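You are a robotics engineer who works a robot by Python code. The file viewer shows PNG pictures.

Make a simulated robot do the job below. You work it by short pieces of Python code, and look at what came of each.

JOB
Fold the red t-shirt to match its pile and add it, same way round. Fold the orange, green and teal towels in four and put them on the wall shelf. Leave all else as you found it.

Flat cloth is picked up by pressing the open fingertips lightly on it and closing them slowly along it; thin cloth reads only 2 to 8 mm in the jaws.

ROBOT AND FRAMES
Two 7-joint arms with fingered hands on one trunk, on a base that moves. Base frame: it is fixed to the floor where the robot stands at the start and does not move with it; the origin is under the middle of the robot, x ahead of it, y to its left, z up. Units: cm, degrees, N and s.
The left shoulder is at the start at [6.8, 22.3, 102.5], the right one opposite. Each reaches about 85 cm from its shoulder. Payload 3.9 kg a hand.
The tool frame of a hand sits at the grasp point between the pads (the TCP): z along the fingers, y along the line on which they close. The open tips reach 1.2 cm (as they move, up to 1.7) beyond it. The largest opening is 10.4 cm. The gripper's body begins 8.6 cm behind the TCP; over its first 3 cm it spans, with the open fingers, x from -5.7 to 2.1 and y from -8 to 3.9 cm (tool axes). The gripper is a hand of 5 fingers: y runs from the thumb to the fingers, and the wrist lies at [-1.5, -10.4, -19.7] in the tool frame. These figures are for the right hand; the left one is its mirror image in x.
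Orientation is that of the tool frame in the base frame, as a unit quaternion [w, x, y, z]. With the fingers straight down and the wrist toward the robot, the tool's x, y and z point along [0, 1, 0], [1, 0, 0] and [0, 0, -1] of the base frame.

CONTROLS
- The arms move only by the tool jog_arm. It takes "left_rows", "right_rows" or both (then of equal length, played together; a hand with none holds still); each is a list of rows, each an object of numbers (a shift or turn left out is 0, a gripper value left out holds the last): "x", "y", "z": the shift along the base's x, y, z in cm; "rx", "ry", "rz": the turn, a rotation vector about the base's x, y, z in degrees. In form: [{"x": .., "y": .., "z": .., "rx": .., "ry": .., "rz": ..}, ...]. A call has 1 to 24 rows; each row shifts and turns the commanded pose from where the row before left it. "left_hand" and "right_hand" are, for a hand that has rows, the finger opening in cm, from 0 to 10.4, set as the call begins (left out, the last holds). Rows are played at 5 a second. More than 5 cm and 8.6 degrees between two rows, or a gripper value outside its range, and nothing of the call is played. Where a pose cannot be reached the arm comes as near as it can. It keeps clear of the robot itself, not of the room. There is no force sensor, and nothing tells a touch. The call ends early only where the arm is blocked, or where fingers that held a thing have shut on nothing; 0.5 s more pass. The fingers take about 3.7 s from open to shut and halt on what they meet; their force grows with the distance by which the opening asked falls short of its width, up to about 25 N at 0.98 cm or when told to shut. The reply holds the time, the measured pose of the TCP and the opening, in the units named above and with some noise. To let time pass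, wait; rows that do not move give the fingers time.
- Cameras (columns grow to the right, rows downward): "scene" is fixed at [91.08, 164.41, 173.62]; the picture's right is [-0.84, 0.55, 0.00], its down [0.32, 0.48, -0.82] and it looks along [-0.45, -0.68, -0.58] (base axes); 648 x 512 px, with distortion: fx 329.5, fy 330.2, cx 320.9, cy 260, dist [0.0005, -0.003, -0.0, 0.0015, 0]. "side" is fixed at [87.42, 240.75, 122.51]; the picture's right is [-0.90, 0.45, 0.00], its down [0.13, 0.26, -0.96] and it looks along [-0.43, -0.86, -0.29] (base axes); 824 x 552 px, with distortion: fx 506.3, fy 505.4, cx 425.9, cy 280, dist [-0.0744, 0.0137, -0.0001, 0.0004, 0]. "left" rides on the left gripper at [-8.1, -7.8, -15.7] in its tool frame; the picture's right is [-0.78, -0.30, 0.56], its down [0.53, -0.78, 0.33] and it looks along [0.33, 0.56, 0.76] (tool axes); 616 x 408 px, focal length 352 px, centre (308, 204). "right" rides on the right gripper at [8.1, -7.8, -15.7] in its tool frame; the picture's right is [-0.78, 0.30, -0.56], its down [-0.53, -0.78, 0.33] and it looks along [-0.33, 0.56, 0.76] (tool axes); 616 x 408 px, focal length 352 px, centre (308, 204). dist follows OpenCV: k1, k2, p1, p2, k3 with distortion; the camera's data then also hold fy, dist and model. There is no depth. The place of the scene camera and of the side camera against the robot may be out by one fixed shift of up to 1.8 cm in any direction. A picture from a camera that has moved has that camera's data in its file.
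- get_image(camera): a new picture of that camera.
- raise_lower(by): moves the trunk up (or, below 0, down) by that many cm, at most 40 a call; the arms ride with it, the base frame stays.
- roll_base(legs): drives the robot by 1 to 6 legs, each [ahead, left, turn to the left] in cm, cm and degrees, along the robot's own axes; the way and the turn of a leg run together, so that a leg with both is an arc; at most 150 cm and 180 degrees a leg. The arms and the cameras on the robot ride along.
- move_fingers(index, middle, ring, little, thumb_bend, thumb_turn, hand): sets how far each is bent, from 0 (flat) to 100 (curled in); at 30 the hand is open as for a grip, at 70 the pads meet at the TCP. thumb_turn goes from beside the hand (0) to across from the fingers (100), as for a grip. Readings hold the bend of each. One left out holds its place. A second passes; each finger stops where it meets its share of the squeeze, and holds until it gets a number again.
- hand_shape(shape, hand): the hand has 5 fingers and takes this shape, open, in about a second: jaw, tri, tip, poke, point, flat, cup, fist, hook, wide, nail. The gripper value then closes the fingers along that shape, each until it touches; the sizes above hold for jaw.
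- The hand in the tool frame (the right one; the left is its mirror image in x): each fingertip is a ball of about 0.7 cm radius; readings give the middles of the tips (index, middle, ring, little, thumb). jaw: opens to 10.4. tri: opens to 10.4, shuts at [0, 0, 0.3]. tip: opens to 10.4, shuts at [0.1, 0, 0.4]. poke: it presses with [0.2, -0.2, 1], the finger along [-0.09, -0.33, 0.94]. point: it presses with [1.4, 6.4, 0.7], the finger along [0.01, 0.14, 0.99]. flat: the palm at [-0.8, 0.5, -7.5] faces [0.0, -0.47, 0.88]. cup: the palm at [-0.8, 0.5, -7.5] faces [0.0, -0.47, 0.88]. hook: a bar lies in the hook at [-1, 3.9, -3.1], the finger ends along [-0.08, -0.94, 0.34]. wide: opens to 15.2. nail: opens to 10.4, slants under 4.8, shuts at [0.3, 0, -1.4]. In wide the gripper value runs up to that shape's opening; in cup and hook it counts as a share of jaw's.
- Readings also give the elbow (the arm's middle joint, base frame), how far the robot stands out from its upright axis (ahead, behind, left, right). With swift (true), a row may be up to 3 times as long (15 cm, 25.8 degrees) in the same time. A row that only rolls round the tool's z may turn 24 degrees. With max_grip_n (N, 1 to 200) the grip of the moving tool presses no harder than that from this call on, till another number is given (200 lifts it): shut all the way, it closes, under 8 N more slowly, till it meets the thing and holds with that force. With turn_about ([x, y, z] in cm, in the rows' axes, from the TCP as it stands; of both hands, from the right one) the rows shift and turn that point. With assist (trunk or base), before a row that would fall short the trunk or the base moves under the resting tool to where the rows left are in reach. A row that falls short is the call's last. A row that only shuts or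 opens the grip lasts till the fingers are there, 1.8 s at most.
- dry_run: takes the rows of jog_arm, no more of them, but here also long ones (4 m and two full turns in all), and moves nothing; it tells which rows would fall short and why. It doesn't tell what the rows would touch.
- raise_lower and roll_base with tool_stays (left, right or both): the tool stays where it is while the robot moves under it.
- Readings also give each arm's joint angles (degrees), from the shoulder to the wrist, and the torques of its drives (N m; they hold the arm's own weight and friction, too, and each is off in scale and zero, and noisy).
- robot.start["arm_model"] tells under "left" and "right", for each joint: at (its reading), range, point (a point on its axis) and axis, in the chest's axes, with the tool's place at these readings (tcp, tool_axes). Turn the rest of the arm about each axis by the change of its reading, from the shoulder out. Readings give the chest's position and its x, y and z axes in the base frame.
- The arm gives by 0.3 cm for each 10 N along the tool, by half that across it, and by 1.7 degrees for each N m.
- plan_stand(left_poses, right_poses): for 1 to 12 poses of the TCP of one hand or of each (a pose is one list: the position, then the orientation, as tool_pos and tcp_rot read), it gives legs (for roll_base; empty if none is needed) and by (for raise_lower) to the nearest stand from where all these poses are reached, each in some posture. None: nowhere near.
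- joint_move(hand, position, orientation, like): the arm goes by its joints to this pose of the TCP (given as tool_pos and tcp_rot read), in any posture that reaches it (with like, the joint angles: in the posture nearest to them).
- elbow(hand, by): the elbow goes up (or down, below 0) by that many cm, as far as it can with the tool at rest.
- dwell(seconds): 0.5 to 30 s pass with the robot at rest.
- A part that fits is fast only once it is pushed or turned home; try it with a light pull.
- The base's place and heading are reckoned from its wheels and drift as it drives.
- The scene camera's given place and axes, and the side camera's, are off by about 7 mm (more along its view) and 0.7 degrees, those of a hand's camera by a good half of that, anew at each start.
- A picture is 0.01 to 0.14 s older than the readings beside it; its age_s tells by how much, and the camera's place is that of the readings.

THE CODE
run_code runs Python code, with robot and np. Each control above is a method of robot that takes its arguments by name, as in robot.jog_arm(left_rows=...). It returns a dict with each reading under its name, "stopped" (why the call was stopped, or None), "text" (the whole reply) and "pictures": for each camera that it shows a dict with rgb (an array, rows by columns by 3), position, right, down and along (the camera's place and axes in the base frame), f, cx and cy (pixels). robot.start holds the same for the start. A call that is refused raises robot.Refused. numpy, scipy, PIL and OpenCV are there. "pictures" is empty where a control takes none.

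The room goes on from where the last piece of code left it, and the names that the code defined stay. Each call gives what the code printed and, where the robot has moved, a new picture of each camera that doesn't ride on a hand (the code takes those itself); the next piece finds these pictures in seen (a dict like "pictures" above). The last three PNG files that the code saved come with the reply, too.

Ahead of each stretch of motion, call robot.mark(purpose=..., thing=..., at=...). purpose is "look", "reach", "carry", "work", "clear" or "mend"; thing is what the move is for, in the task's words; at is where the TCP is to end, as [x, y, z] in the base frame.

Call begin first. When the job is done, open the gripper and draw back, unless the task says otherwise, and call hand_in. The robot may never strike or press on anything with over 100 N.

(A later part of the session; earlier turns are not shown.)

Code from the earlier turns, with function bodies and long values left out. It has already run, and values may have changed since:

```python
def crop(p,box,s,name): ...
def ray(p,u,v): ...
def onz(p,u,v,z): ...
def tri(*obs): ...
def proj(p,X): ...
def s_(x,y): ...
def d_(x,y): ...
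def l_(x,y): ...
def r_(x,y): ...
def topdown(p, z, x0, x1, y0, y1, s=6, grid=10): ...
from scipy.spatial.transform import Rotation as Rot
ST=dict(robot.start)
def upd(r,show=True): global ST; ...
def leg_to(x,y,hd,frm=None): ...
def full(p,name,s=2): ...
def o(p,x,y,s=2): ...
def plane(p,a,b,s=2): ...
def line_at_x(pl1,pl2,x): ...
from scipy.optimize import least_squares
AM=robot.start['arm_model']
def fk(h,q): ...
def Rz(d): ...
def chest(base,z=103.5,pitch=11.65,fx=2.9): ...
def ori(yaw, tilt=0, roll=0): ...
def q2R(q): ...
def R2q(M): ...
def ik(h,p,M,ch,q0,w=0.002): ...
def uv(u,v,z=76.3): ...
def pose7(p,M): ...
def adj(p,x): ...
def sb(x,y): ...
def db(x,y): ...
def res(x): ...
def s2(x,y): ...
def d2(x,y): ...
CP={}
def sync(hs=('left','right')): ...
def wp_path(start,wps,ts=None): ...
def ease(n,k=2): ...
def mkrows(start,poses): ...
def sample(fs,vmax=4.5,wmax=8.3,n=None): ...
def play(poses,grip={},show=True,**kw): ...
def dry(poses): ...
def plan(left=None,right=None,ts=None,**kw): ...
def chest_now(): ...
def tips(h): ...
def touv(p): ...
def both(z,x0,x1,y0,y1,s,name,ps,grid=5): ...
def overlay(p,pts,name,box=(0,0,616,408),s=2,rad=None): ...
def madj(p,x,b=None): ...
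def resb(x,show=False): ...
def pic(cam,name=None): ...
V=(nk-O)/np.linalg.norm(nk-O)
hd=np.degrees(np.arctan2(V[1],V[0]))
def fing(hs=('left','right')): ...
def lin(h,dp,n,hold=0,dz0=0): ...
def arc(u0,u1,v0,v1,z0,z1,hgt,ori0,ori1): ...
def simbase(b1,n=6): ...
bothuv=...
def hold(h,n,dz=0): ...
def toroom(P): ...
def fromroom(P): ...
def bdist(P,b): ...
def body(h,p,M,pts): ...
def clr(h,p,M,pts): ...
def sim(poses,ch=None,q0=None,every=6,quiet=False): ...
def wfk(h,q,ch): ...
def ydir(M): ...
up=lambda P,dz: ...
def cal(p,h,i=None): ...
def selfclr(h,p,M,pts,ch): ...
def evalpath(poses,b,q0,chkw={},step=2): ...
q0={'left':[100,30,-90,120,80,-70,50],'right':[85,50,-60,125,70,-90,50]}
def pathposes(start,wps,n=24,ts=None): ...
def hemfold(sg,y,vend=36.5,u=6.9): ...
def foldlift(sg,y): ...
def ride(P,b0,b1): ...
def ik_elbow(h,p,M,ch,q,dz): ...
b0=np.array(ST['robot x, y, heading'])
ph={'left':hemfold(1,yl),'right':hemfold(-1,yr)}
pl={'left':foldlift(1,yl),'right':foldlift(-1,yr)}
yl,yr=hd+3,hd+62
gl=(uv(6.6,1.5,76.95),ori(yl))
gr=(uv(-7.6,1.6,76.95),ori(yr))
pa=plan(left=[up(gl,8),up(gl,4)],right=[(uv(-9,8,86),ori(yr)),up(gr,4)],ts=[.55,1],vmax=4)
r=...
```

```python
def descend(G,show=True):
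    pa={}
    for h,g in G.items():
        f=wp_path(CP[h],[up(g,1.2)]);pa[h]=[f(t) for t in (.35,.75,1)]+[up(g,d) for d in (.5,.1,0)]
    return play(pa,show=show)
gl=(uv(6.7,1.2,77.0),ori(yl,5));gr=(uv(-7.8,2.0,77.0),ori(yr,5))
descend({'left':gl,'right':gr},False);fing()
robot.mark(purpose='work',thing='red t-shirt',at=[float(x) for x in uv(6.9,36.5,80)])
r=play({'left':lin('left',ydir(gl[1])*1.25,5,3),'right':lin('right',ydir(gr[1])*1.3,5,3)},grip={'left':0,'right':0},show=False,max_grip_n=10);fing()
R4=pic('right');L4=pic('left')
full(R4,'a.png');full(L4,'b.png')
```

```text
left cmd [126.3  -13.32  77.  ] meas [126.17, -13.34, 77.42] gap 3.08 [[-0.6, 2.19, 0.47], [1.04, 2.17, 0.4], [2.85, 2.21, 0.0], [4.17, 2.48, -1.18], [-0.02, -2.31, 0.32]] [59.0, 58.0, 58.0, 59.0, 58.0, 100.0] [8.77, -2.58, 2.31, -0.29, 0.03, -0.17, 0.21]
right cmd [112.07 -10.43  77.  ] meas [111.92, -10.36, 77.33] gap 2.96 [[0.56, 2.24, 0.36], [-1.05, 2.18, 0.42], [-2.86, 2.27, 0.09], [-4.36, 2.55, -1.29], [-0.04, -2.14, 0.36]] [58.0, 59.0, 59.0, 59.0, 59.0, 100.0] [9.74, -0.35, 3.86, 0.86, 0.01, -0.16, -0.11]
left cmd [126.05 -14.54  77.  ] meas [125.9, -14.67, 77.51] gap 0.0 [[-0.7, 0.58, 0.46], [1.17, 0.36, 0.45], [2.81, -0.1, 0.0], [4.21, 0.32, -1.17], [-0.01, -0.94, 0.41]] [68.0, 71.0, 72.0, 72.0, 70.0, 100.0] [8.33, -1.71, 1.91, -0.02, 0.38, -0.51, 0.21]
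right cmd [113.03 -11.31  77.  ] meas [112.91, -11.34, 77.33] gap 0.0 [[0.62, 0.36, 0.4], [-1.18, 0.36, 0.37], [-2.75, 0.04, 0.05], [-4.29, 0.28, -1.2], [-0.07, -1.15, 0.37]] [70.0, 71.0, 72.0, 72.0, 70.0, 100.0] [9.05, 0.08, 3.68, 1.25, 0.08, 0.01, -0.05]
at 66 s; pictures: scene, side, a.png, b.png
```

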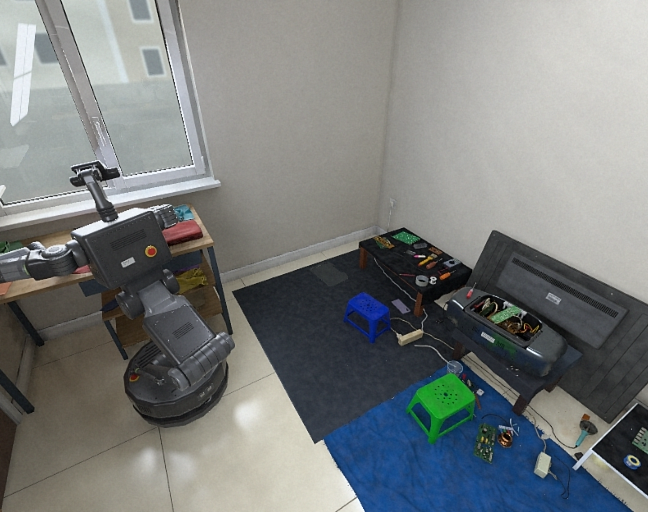

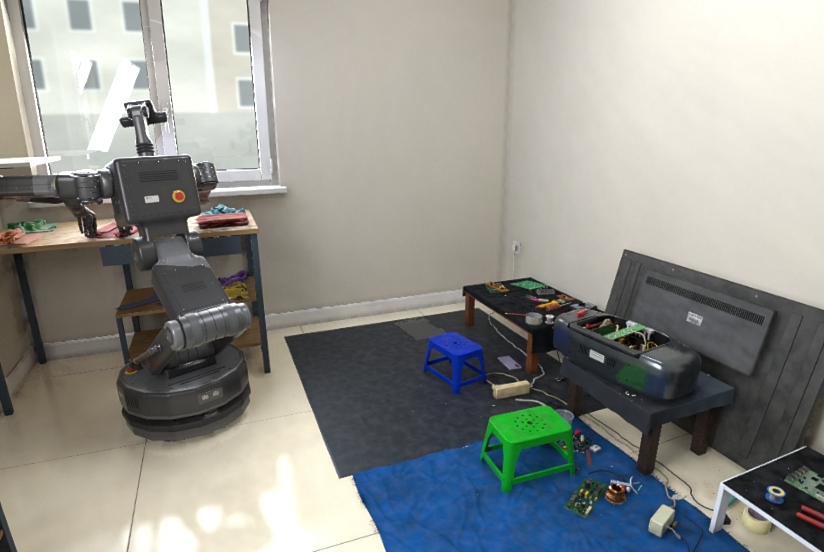

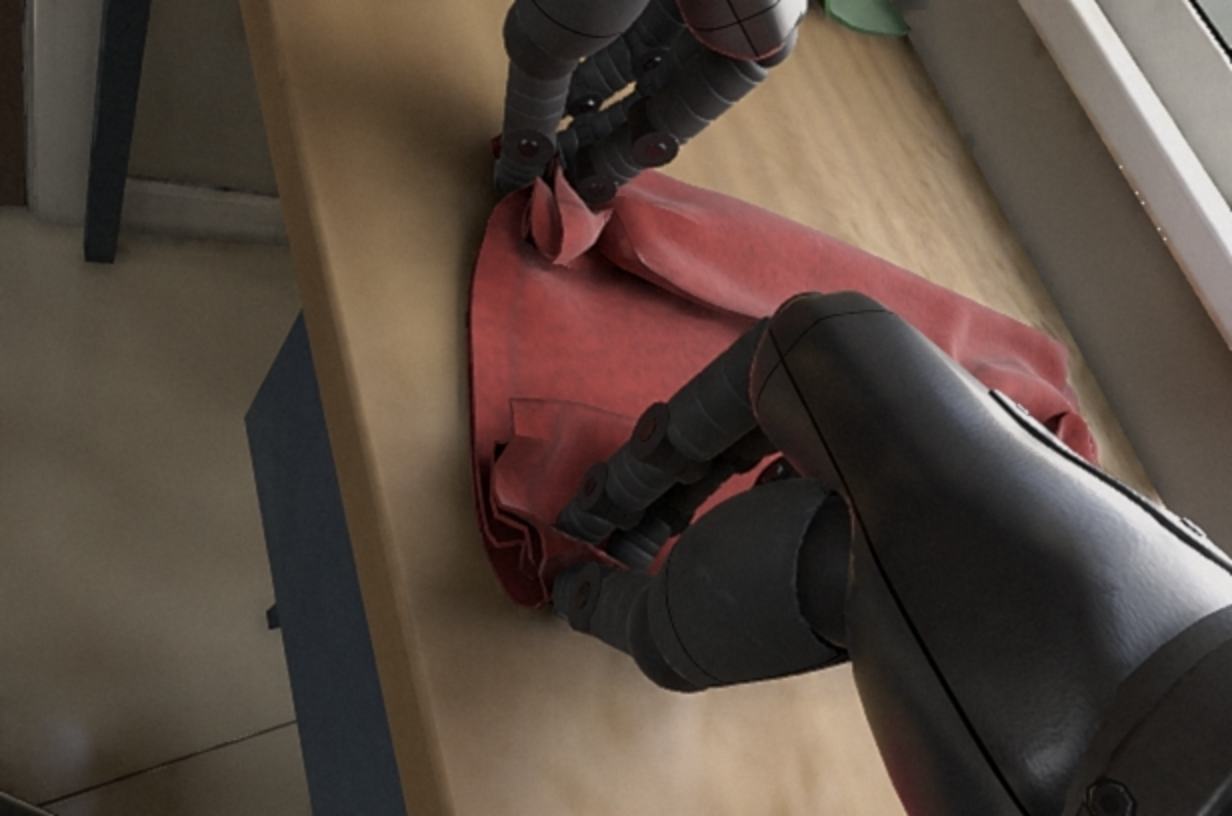

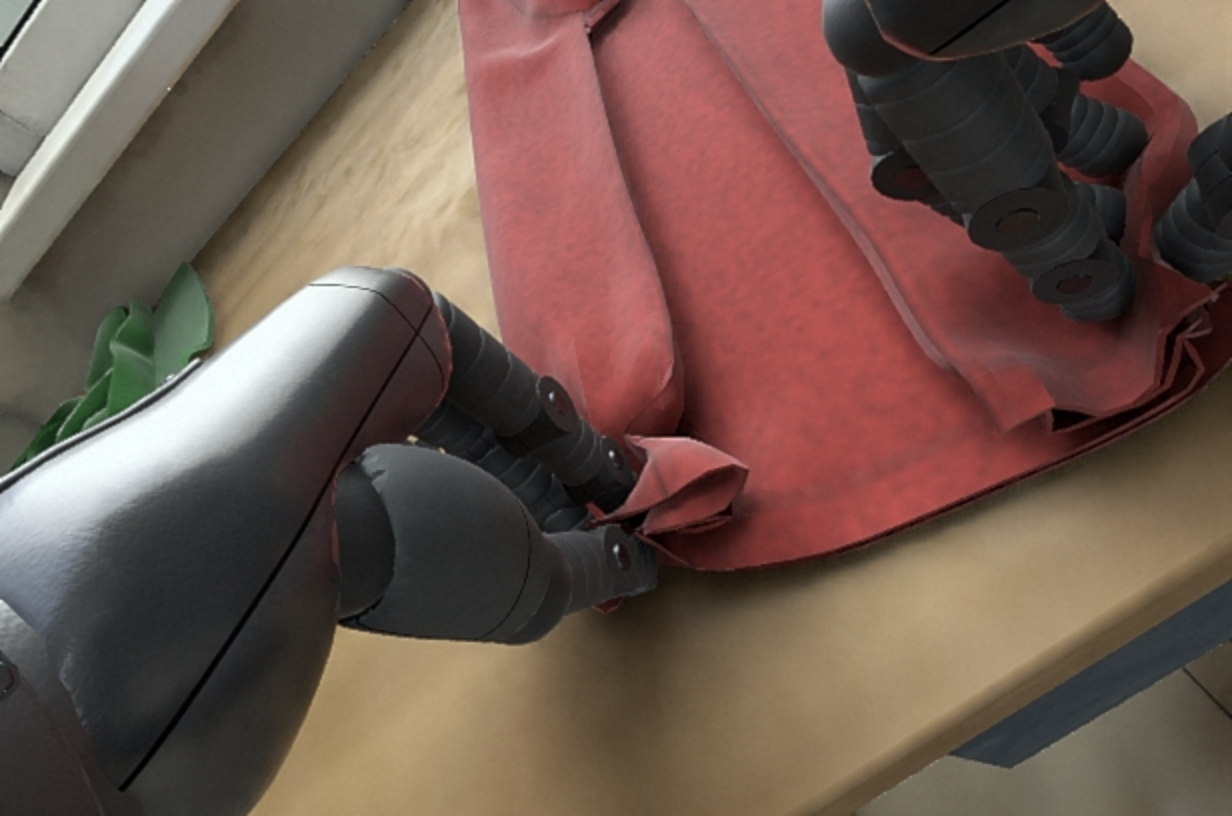

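```python
pa=plan(left=[(uv(6.8,3.5,88),ori(yl,3)),(uv(6.8,9,100),ori(yl,0))],right=[(uv(-7.1,3.5,88),ori(yr,3)),(uv(-7.1,9,100),ori(yr,0))],vmax=2.6)
r=dry(pa);sim(pa,quiet=True)
if 'every row' in r['text']:
    r=play(pa);fing()
    R4=pic('right');L4=pic('left')
    full(R4,'a.png');full(L4,'b.png');bothuv([L4,R4],76.2,'c.png')
```

```text
12 rows: every row is in reach
left fingertips at the last pose, as now bent (base frame): [[123.6, -21.3, 99.5], [125.5, -21.4, 99.5], [127.1, -21.4, 100.0], [128.4, -21.9, 101.2], [124.5, -20.0, 99.6]]
right fingertips at the last pose, as now bent (base frame): [[111.7, -17.2, 99.6], [110.5, -18.4, 99.6], [109.1, -19.5, 100.0], [108.1, -20.7, 101.2], [110.0, -16.6, 99.6]]
left maxerr 0.0 clear {'table': (4.4, 0)}
right maxerr 0.0 clear {'table': (4.4, 0), 'pile': (4.5, 0)}
t 69.3 stopped None base [95.48, 21.77, -69.7] trunk [-15.3, 23.9]
  left [124.34, -20.94, 100.01] [0.001, 0.995, -0.101, 0.001] gap 0.0 elbow [147.5, 11.6, 114.6] q [132.5, 47.6, -95.3, 112.0, 94.7, -67.7, 36.1]
  right [110.87, -17.44, 100.04] [0.001, 0.915, 0.403, -0.002] gap 0.0 elbow [77.6, -25.1, 108.6] q [111.0, 22.4, -64.2, 119.2, 76.9, -98.2, 66.5]
left cmd [124.43 -20.89 100.  ] meas [124.34, -20.94, 100.01] gap 0.0 [[-0.64, 0.67, 0.44], [1.19, 0.18, 0.51], [2.81, -0.1, 0.0], [4.21, 0.32, -1.17], [-0.01, -0.94, 0.41]] [68.0, 71.0, 72.0, 72.0, 70.0, 100.0] [13.2, -3.05, 5.13, -2.22, -0.65, 0.62, 0.41]
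right cmd [110.98 -17.38 100.  ] meas [110.87, -17.44, 100.04] gap 0.0 [[0.68, 0.43, 0.39], [-0.97, 0.51, 0.41], [-2.75, 0.04, 0.05], [-4.29, 0.28, -1.2], [0.07, -1.2, 0.45]] [70.0, 71.0, 72.0, 72.0, 70.0, 100.0] [13.23, 0.38, 6.9, -1.72, -0.68, 0.21, -0.03]
at 70 s; pictures: scene, side, a.png, b.png, c.png
```

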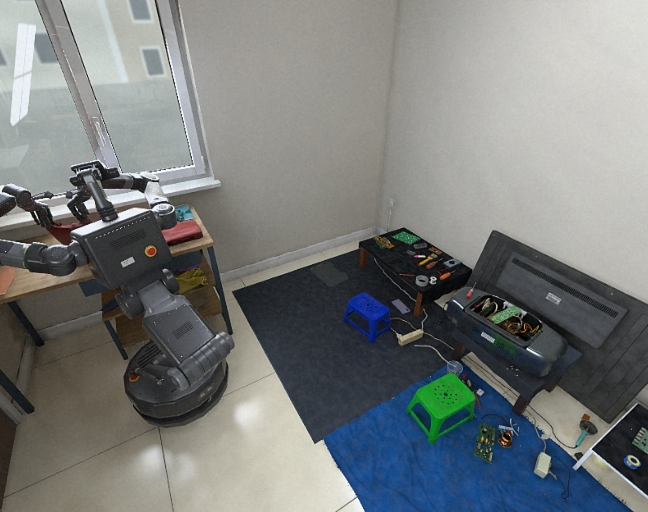

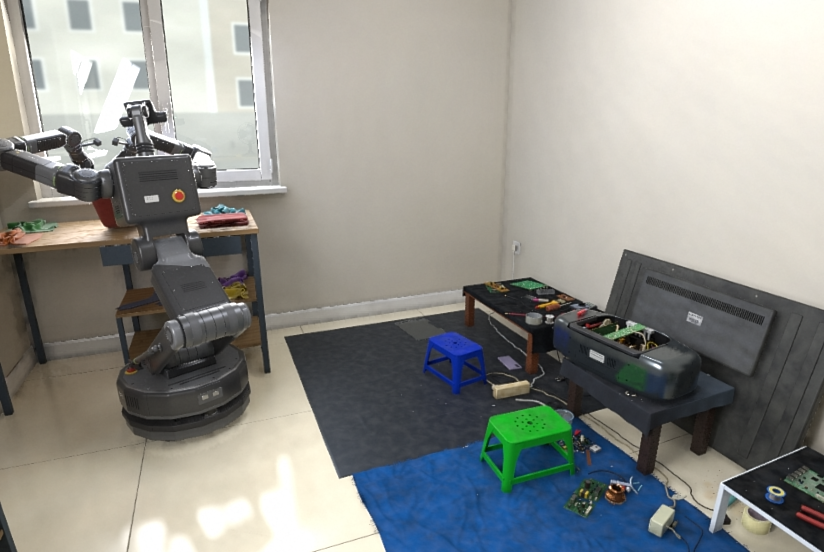

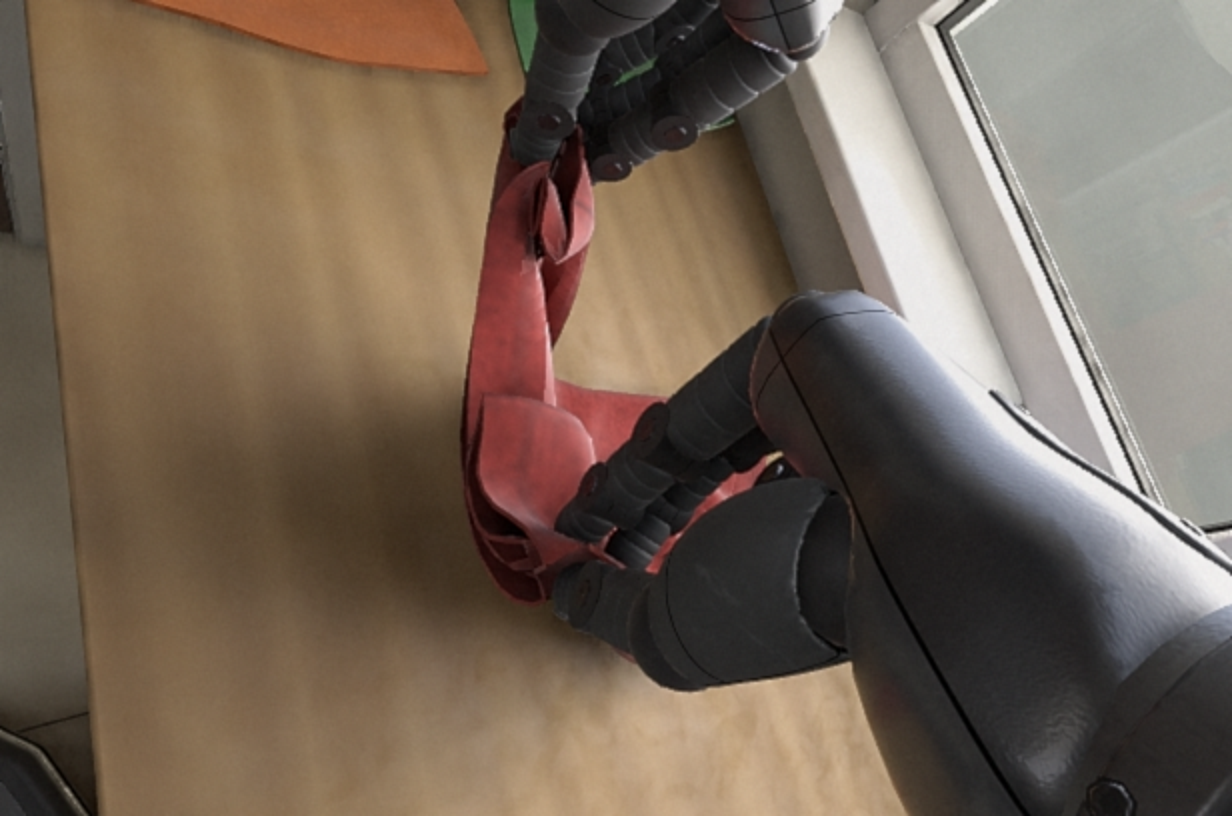

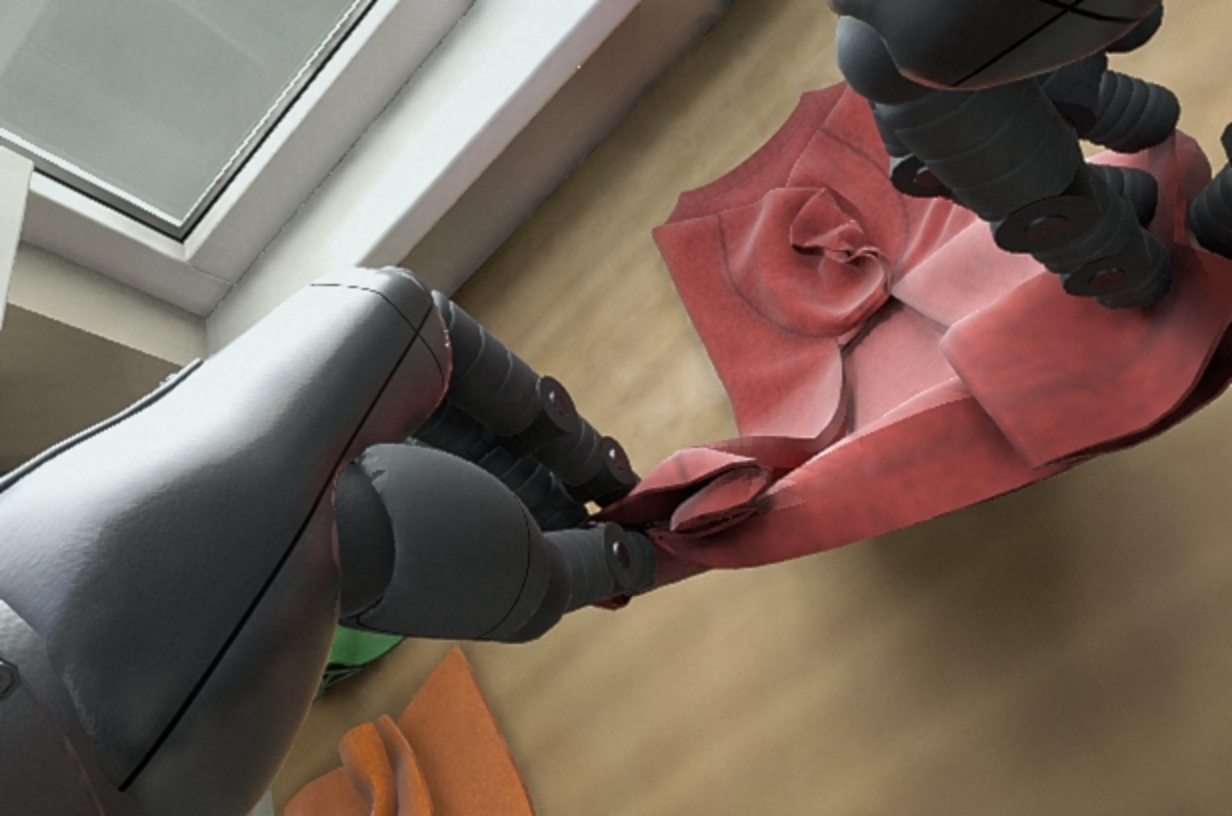

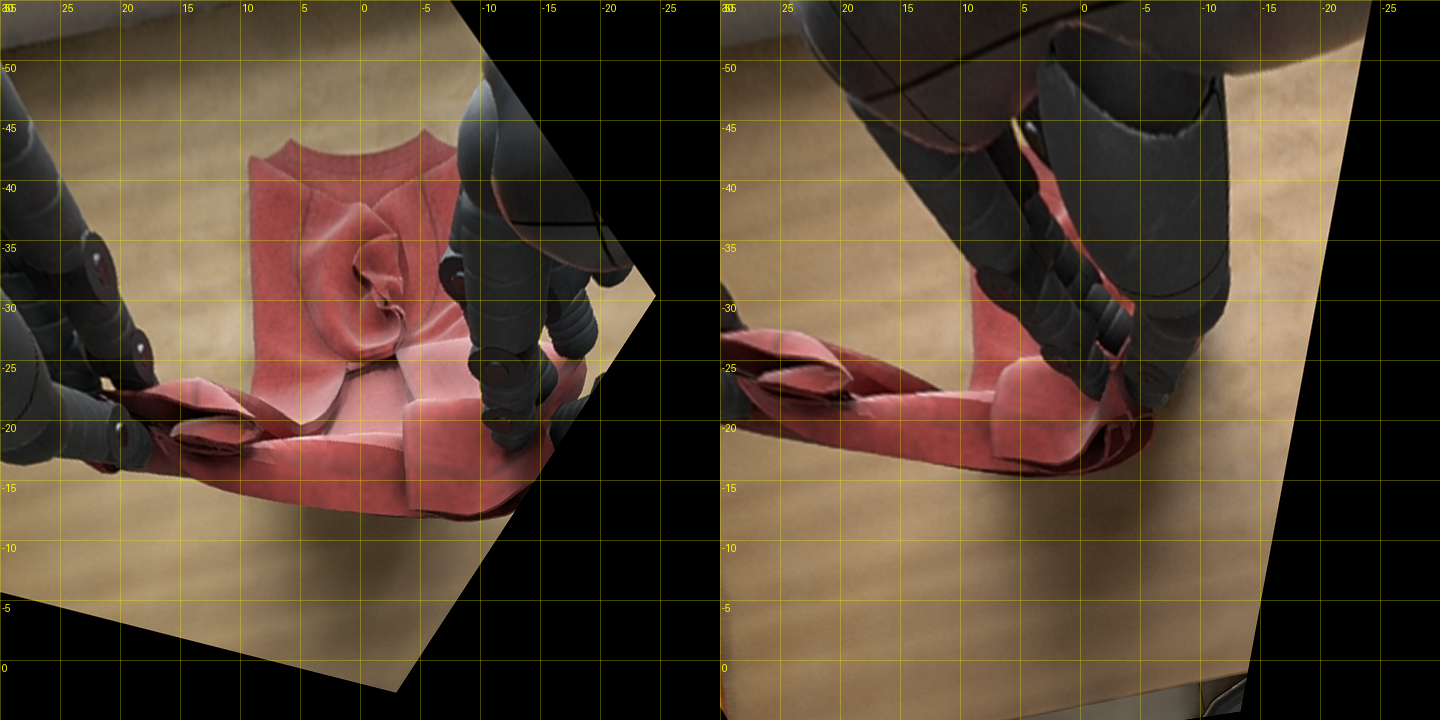

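```python
pa=plan(left=[(uv(6.8,19,98.3),ori(yl,3)),(uv(6.9,30.5,90),ori(yl,12)),(uv(7.0,39.3,80.0),ori(yl,18))],
        right=[(uv(-7.1,19.2,98.3),ori(yr,0)),(uv(-7.0,30.8,90),ori(yr,0)),(uv(-6.9,39.7,80.0),ori(yr,0))],vmax=2.6)
r=dry(pa);sim(pa,quiet=True)
if 'every row' in r['text']:
    r=play(pa);fing()
    R4=pic('right');L4=pic('left')
    full(R4,'a.png');full(L4,'b.png');bothuv([L4,R4],77,'c.png',box=(-20,20,10,50),s=17)
```

```text
18 rows: every row is in reach
left fingertips at the last pose, as now bent (base frame): [[116.0, -50.8, 79.8], [118.0, -50.8, 79.6], [119.6, -50.7, 80.0], [121.0, -50.9, 81.3], [117.0, -49.5, 79.4]]
right fingertips at the last pose, as now bent (base frame): [[104.1, -46.9, 79.6], [103.0, -48.2, 79.6], [101.5, -49.3, 80.0], [100.6, -50.5, 81.2], [102.4, -46.4, 79.6]]
left maxerr 0.0 clear {'shelf': (2.4, 12), 'sill': (5.4, 17), 'table': (7.2, 17)}
right maxerr 0.0 clear {'sill': (5.2, 17), 'table': (6.5, 17)}
t 74.6 stopped None base [95.48, 21.77, -69.7] trunk [-15.3, 23.9]
  left [116.79, -50.25, 80.08] [0.154, 0.983, -0.1, -0.017] gap 0.0 elbow [132.9, -7.1, 101.5] q [100.2, 8.2, -102.2, 55.4, 69.1, -27.7, 32.9]
  right [103.34, -47.18, 79.96] [0.001, 0.915, 0.403, -0.002] gap 0.0 elbow [69.7, -24.1, 95.9] q [85.8, 36.3, -69.0, 79.2, 66.7, -62.5, 13.7]
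left cmd [116.97 -50.26  80.  ] meas [116.79, -50.25, 80.08] gap 0.0 [[-0.72, 0.7, 0.49], [1.19, 0.18, 0.51], [2.81, -0.1, 0.0], [4.21, 0.32, -1.17], [0.03, -0.77, 0.39]] [67.0, 71.0, 72.0, 72.0, 70.0, 100.0] [19.43, -1.46, 4.55, -0.94, -0.36, 0.72, 0.42]
right cmd [103.42 -47.14  80.  ] meas [103.34, -47.18, 79.96] gap 0.0 [[0.68, 0.43, 0.39], [-0.97, 0.51, 0.41], [-2.69, 0.02, -0.01], [-4.29, 0.28, -1.2], [0.07, -1.2, 0.45]] [70.0, 70.0, 72.0, 72.0, 70.0, 100.0] [16.81, 1.08, 7.68, 1.74, -0.08, 0.71, -0.02]
at 75 s; pictures: scene, side, a.png, b.png, c.png
```

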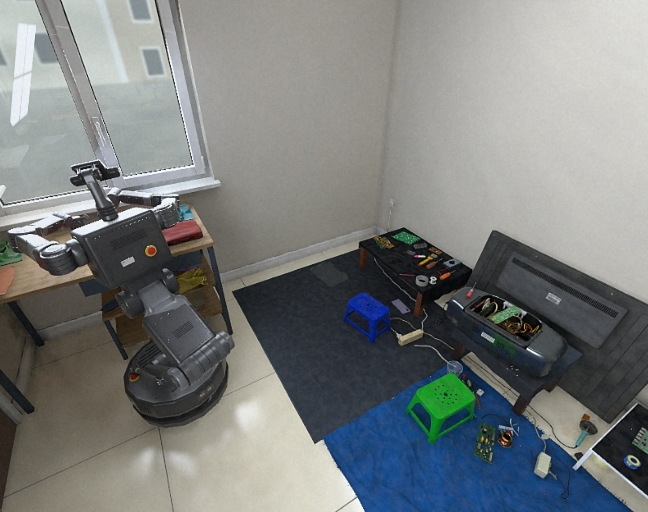

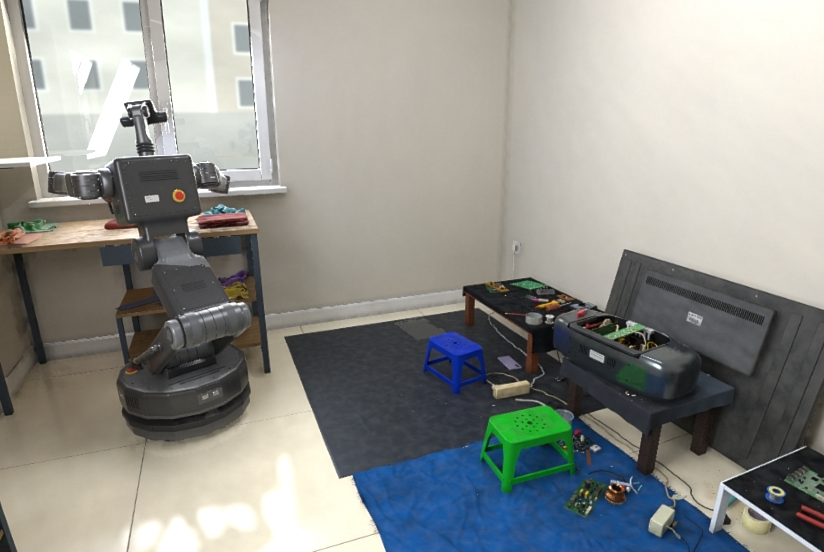

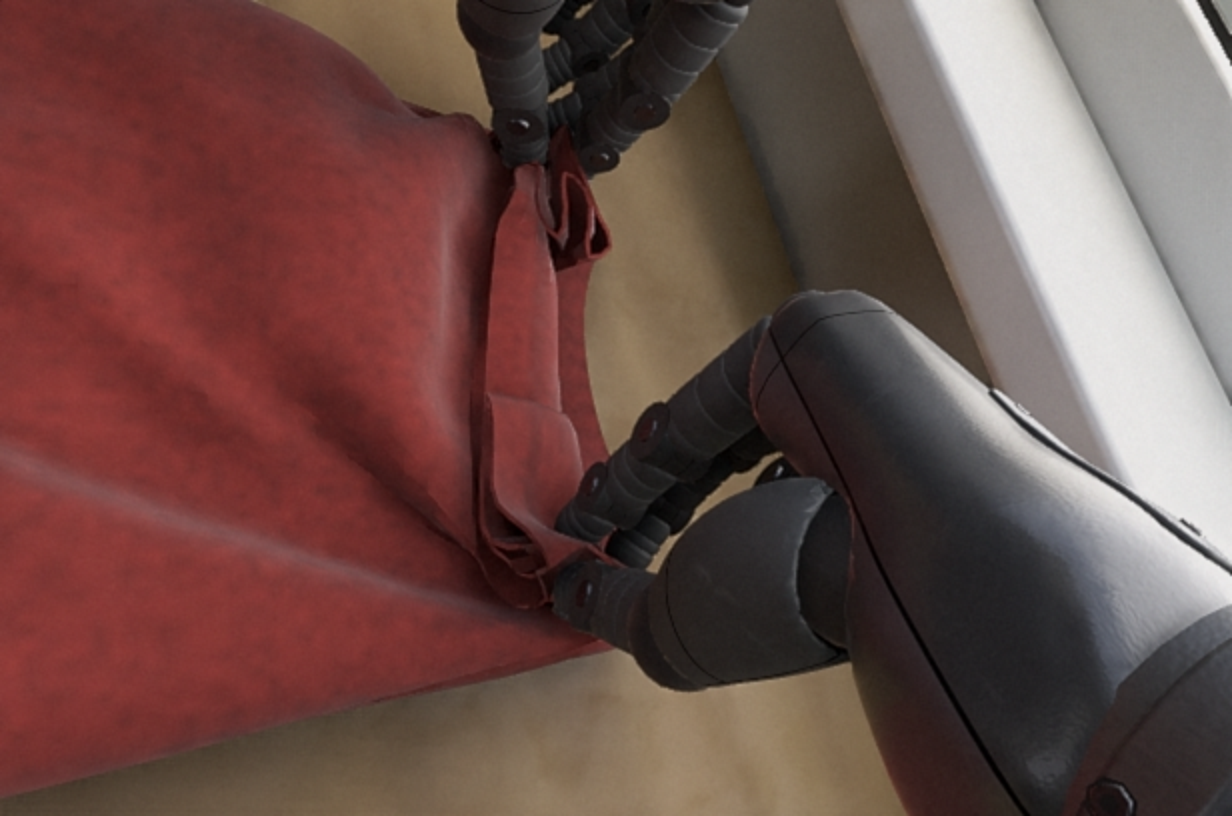

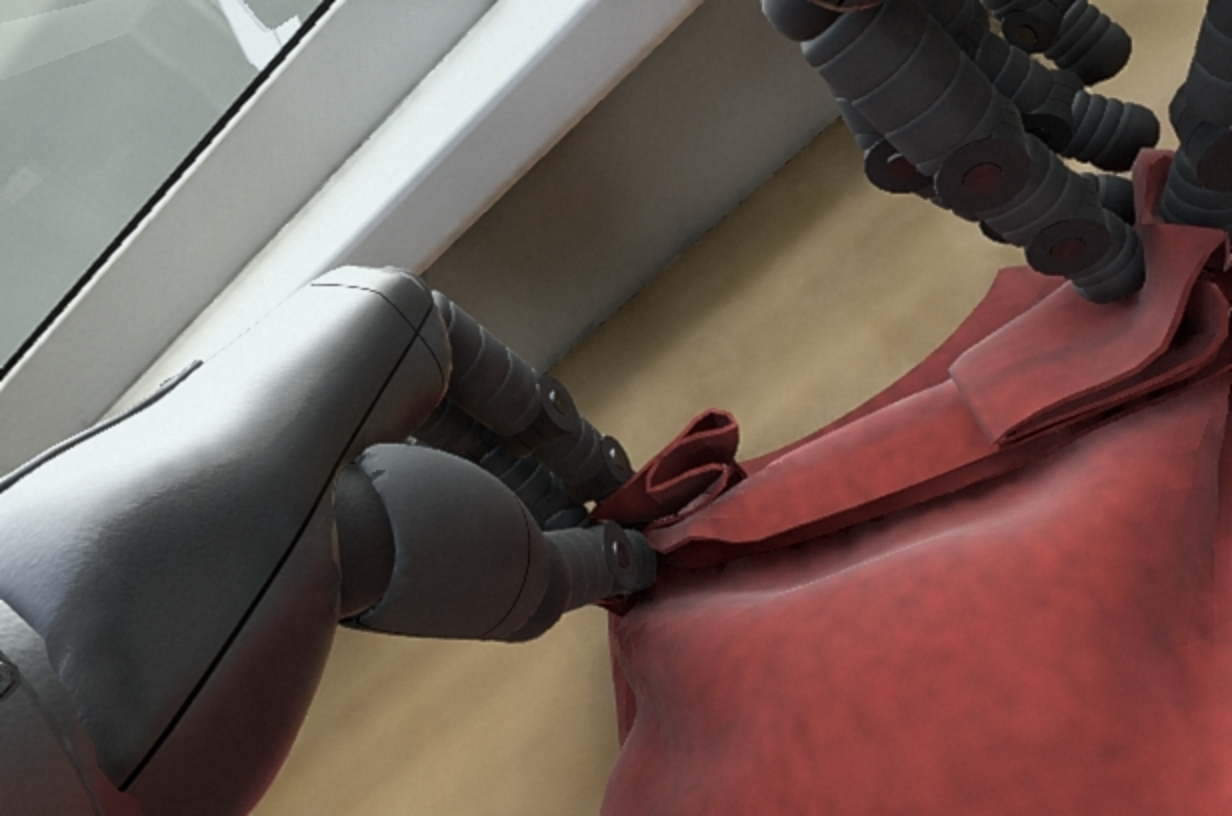

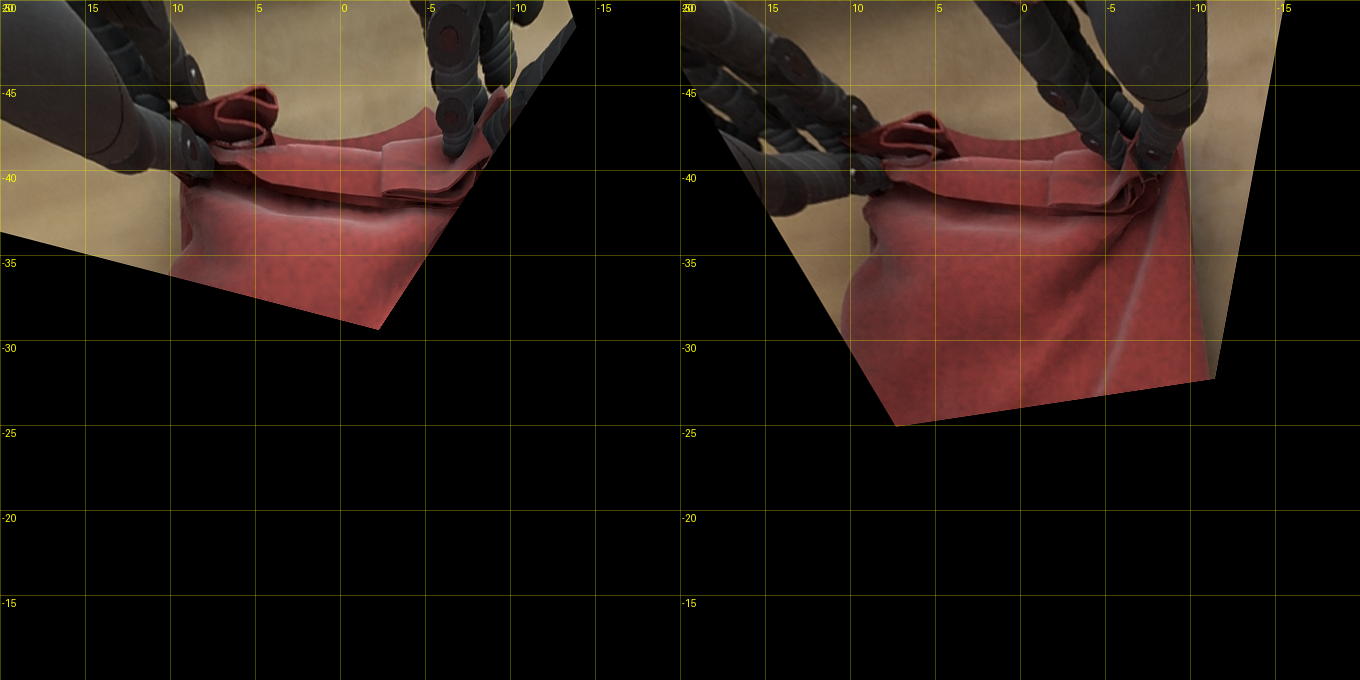

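```python
robot.mark(purpose='clear',thing='red t-shirt',at=[float(x) for x in uv(7,20,88)])
p1={'left':hold('left',4,0.3),'right':hold('right',4,0.0)}
c0=dict(CP)
for h in p1: CP[h]=p1[h][-1]
p2=plan(left=[(uv(7,39.3,84),ori(yl,14)),(uv(7,30,88),ori(yl,6)),(uv(7,17,87),ori(yl,0))],
        right=[(uv(-7,39.7,84),ori(yr,0)),(uv(-7.5,30,88),ori(yr,0)),(uv(-8.5,17,87),ori(yr,0))],vmax=3.5)
CP.update(c0)
pa={h:p1[h]+p2[h] for h in p1};r=dry(pa);sim(pa,quiet=True)
if 'every row' in r['text']:
    r=play(pa,grip={'left':2.6,'right':2.6})
    R4=pic('right','R8');L4=pic('left','L8')
    full(R4,'a.png');full(L4,'b.png');bothuv([L4,R4],77.3,'c.png',box=(-20,20,10,50),s=17)
```

```text
16 rows: every row is in reach
left fingertips at the last pose, as now bent (base frame): [[121.7, -29.2, 86.6], [123.6, -29.1, 86.6], [125.3, -29.1, 87.0], [126.6, -29.7, 88.2], [122.7, -27.9, 86.7]]
right fingertips at the last pose, as now bent (base frame): [[108.3, -24.6, 86.6], [107.2, -25.9, 86.6], [105.7, -26.8, 87.0], [104.8, -28.1, 88.2], [106.6, -24.0, 86.6]]
left maxerr 0.0 clear {'shelf': (2.4, 9), 'sill': (5.2, 5), 'table': (7.3, 0)}
right maxerr 0.0 clear {'sill': (5.1, 5), 'table': (6.5, 3)}
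t 79.8 stopped None base [95.48, 21.77, -69.7] trunk [-15.3, 23.9]
  left [122.46, -28.69, 87.03] [0.001, 0.995, -0.1, -0.001] gap 2.76 elbow [145.4, 4.6, 110.2] q [119.1, 37.5, -104.8, 104.2, 78.6, -52.7, 41.7]
  right [107.52, -24.8, 87.02] [0.001, 0.915, 0.403, -0.002] gap 2.68 elbow [70.2, -24.7, 98.9] q [92.8, 35.9, -71.3, 122.7, 60.0, -84.7, 55.8]
at 80 s; pictures: scene, side, a.png, b.png, c.png
```

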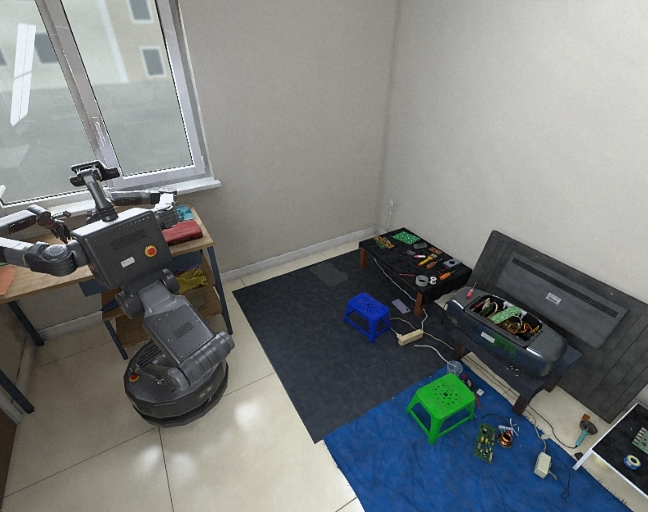

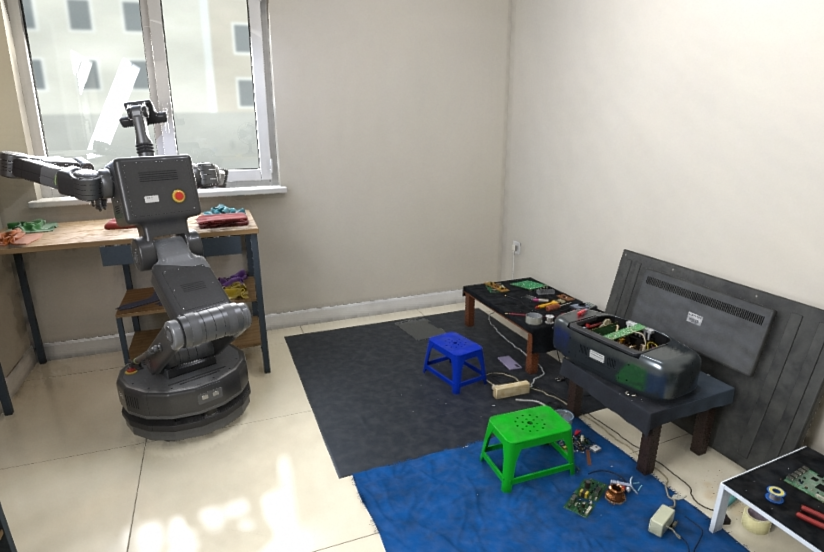

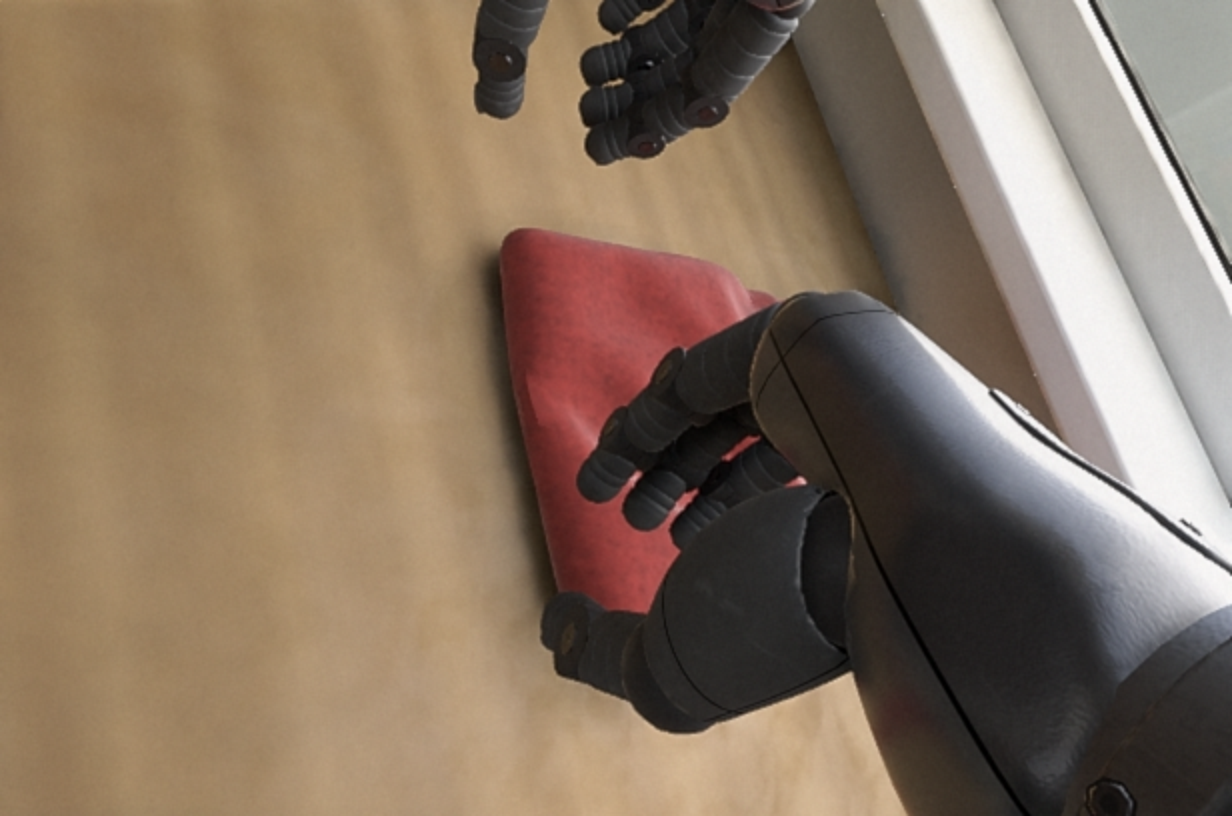

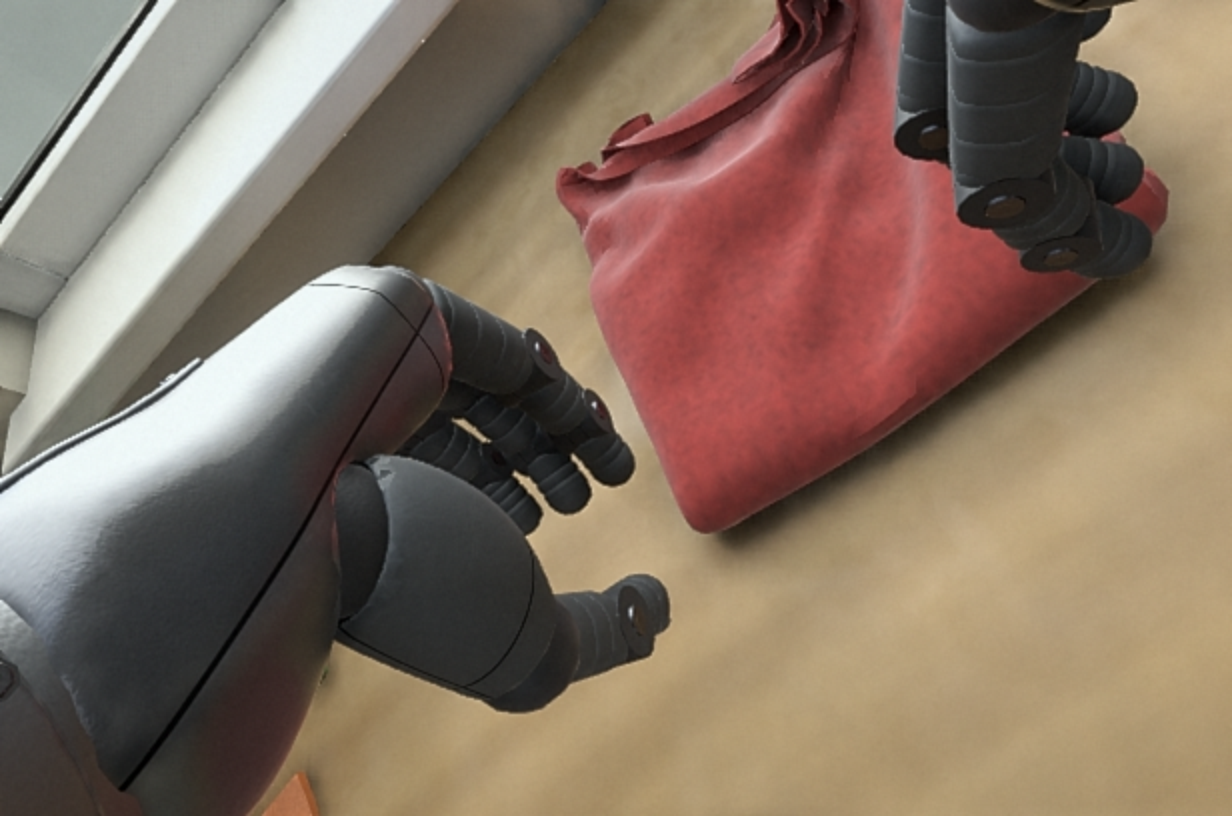

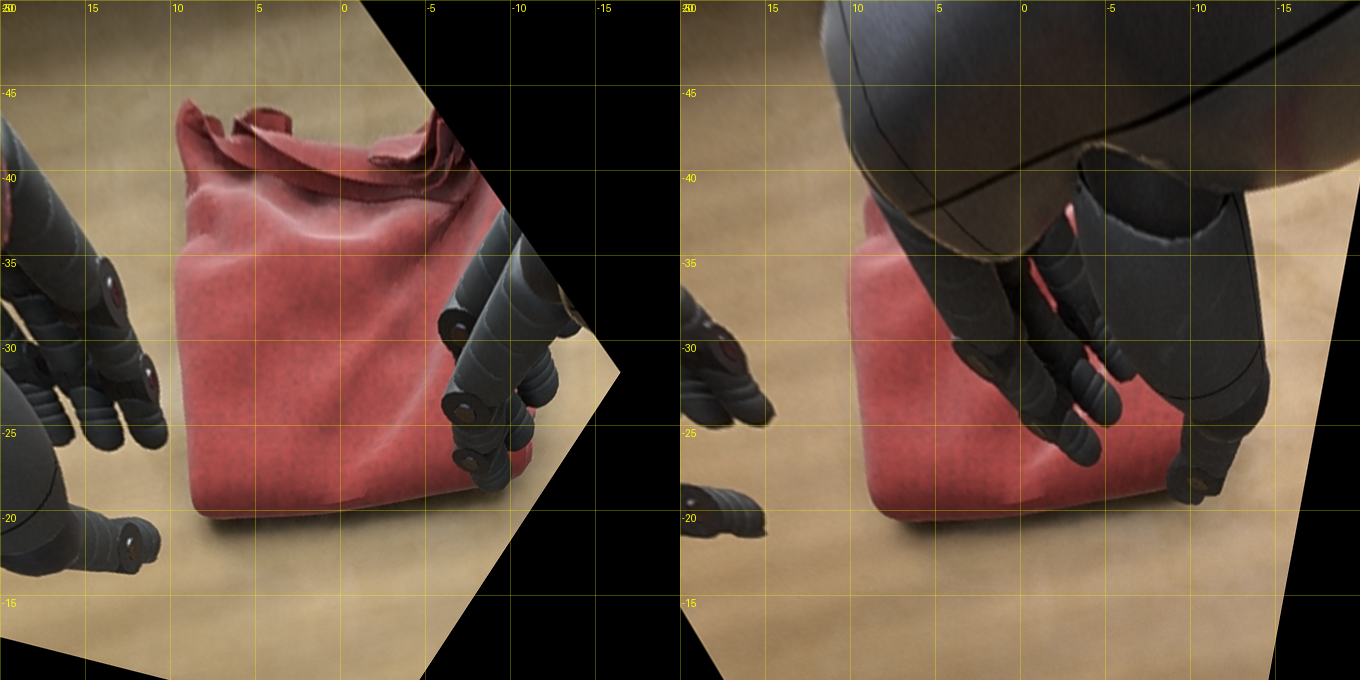

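```python
hp=hd+5   # package axis
def rotw(M,axis_heading,deg):
    a=np.array([np.cos(np.radians(axis_heading)),np.sin(np.radians(axis_heading)),0]);return Rot.from_rotvec(a*np.radians(deg)).as_matrix()@M
def pair(c,z,head,half,flip=0,tl=(0,0),toe=(28,32)):
    # c: centre, head: direction the fingers face; flip>0 leans the hands forward over the tips
    u=np.array([-np.sin(np.radians(head)),np.cos(np.radians(head))])
    return {'left':(np.r_[np.array(c)+half*u,z],rotw(ori(head-toe[0],tl[0]),head+90,flip)),'right':(np.r_[np.array(c)-half*u,z],rotw(ori(head+toe[1],tl[1]),head+90,flip))}
cc=uv(-0.9,22.6)[:2]
seqA=[pair(cc,77.3,hp,6.8,0,(12,12)),pair(cc+V*3,90,hp,6.9,0,(6,6)),pair(cc+V*3+[-5,0],103,hp-10,6.9)]
def seq2poses(seq,n=12): return {h:pathposes(seq[0][h],[s_[h] for s_ in seq[1:]],n) for h in ('left','right')}
qn={h:ST[h+'_joint angles'] for h in CP};b0=ST['robot x, y, heading']
for bA,bB in (((95.5,21.8,-69.7),(86,20,-125)),((88,20,-75),(86,20,-125)),((88,20,-75),(80,20,-115)),((88,20,-75),(86,17,-140))):
    ap={h:pathposes(CP[h],[seqA[0][h]],6) for h in CP}
    e0=evalpath(ap,bA,qn);e1=evalpath(seq2poses(seqA),bA,{h:e0[h][2] for h in e0})
    rid={h:ride(seqA[-1][h],bA,bB) for h in CP}
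    seqB=[rid,pair((86,-21),101,-180,6.9),pair((80,-21),98.5,-180,6.9,10),pair((70,-21),90.5,-180,6.9,28),pair((61.3,-21),82.3,-180,6.9,45)]
    e2=evalpath(seq2poses(seqB,24),bB,{h:e1[h][2] for h in e0})
    print(bA,bB,'\n  ',e0,'\n  ',e1,'\n  ride',[rid[h][0].round() for h in rid],'\n  ',e2)
```

```text
(95.5, 21.8, -69.7) (86, 20, -125) 
   {'left': (0.0, {'shelf': 3.1}, [98.0, 35.0, -99.0, 88.0, 94.0, -30.0, -9.0]), 'right': (0.0, {'pile': 5.6}, [79.0, 35.0, -80.0, 119.0, 24.0, -86.0, 79.0])} 
   {'left': (0.0, {'shelf': 1.4}, [121.0, 10.0, -87.0, 52.0, 116.0, -73.0, -24.0]), 'right': (0.0, {'pile': 5.5}, [108.0, 32.0, -60.0, 104.0, 65.0, -112.0, 67.0])} 
  ride [array([ 48., -29., 103.]), array([ 44., -16., 103.])] 
   {'left': (0.0, {'pile': 1.1}, [106.0, 5.0, -102.0, 49.0, 115.0, -99.0, -33.0]), 'right': (1.1, {'pile': 1.7}, [122.0, 34.0, -115.0, 118.0, 94.0, -49.0, 112.0])}
(88, 20, -75) (86, 20, -125) 
   {'left': (0.0, {'shelf': 5.4}, [97.0, 52.0, -97.0, 92.0, 105.0, -32.0, -24.0]), 'right': (0.0, {}, [84.0, 14.0, -86.0, 104.0, 25.0, -86.0, 81.0])} 
   {'left': (0.0, {'shelf': 3.8}, [123.0, 28.0, -90.0, 63.0, 118.0, -74.0, -26.0]), 'right': (0.0, {}, [110.0, 13.0, -63.0, 91.0, 60.0, -110.0, 69.0])} 
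  ride [array([ 59., -37., 103.]), array([ 54., -24., 103.])] 
   {'left': (0.0, {'pile': 1.1}, [107.0, 5.0, -105.0, 49.0, 117.0, -98.0, -34.0]), 'right': (1.2, {'pile': 1.7, 'self': 5.9}, [122.0, 34.0, -115.0, 118.0, 94.0, -49.0, 112.0])}
(88, 20, -75) (80, 20, -115) 
   {'left': (0.0, {'shelf': 5.4}, [97.0, 52.0, -97.0, 92.0, 105.0, -32.0, -24.0]), 'right': (0.0, {}, [84.0, 14.0, -86.0, 104.0, 25.0, -86.0, 81.0])} 
   {'left': (0.0, {'shelf': 3.8}, [123.0, 28.0, -90.0, 63.0, 118.0, -74.0, -26.0]), 'right': (0.0, {}, [110.0, 13.0, -63.0, 91.0, 60.0, -110.0, 69.0])} 
  ride [array([ 63., -41., 103.]), array([ 56., -29., 103.])] 
   {'left': (0.0, {'pile': 1.1}, [108.0, -0.0, -105.0, 51.0, 117.0, -98.0, -37.0]), 'right': (2.6, {'pile': 1.7}, [124.0, 38.0, -116.0, 129.0, 84.0, -51.0, 133.0])}
(88, 20, -75) (86, 17, -140) 
   {'left': (0.0, {'shelf': 5.4}, [97.0, 52.0, -97.0, 92.0, 105.0, -32.0, -24.0]), 'right': (0.0, {}, [84.0, 14.0, -86.0, 104.0, 25.0, -86.0, 81.0])} 
   {'left': (0.0, {'shelf': 3.8}, [123.0, 28.0, -90.0, 63.0, 118.0, -74.0, -26.0]), 'right': (0.0, {}, [110.0, 13.0, -63.0, 91.0, 60.0, -110.0, 69.0])} 
  ride [array([ 45., -31., 103.]), array([ 44., -17., 103.])] 
   {'left': (0.0, {'pile': 1.1}, [109.0, 32.0, -103.0, 79.0, 115.0, -92.0, -17.0]), 'right': (3.5, {'pile': 1.7, 'self': 3.7}, [124.0, 17.0, -116.0, 110.0, 104.0, -44.0, 101.0])}
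at 80 s; pictures: none, as the robot has not moved
```

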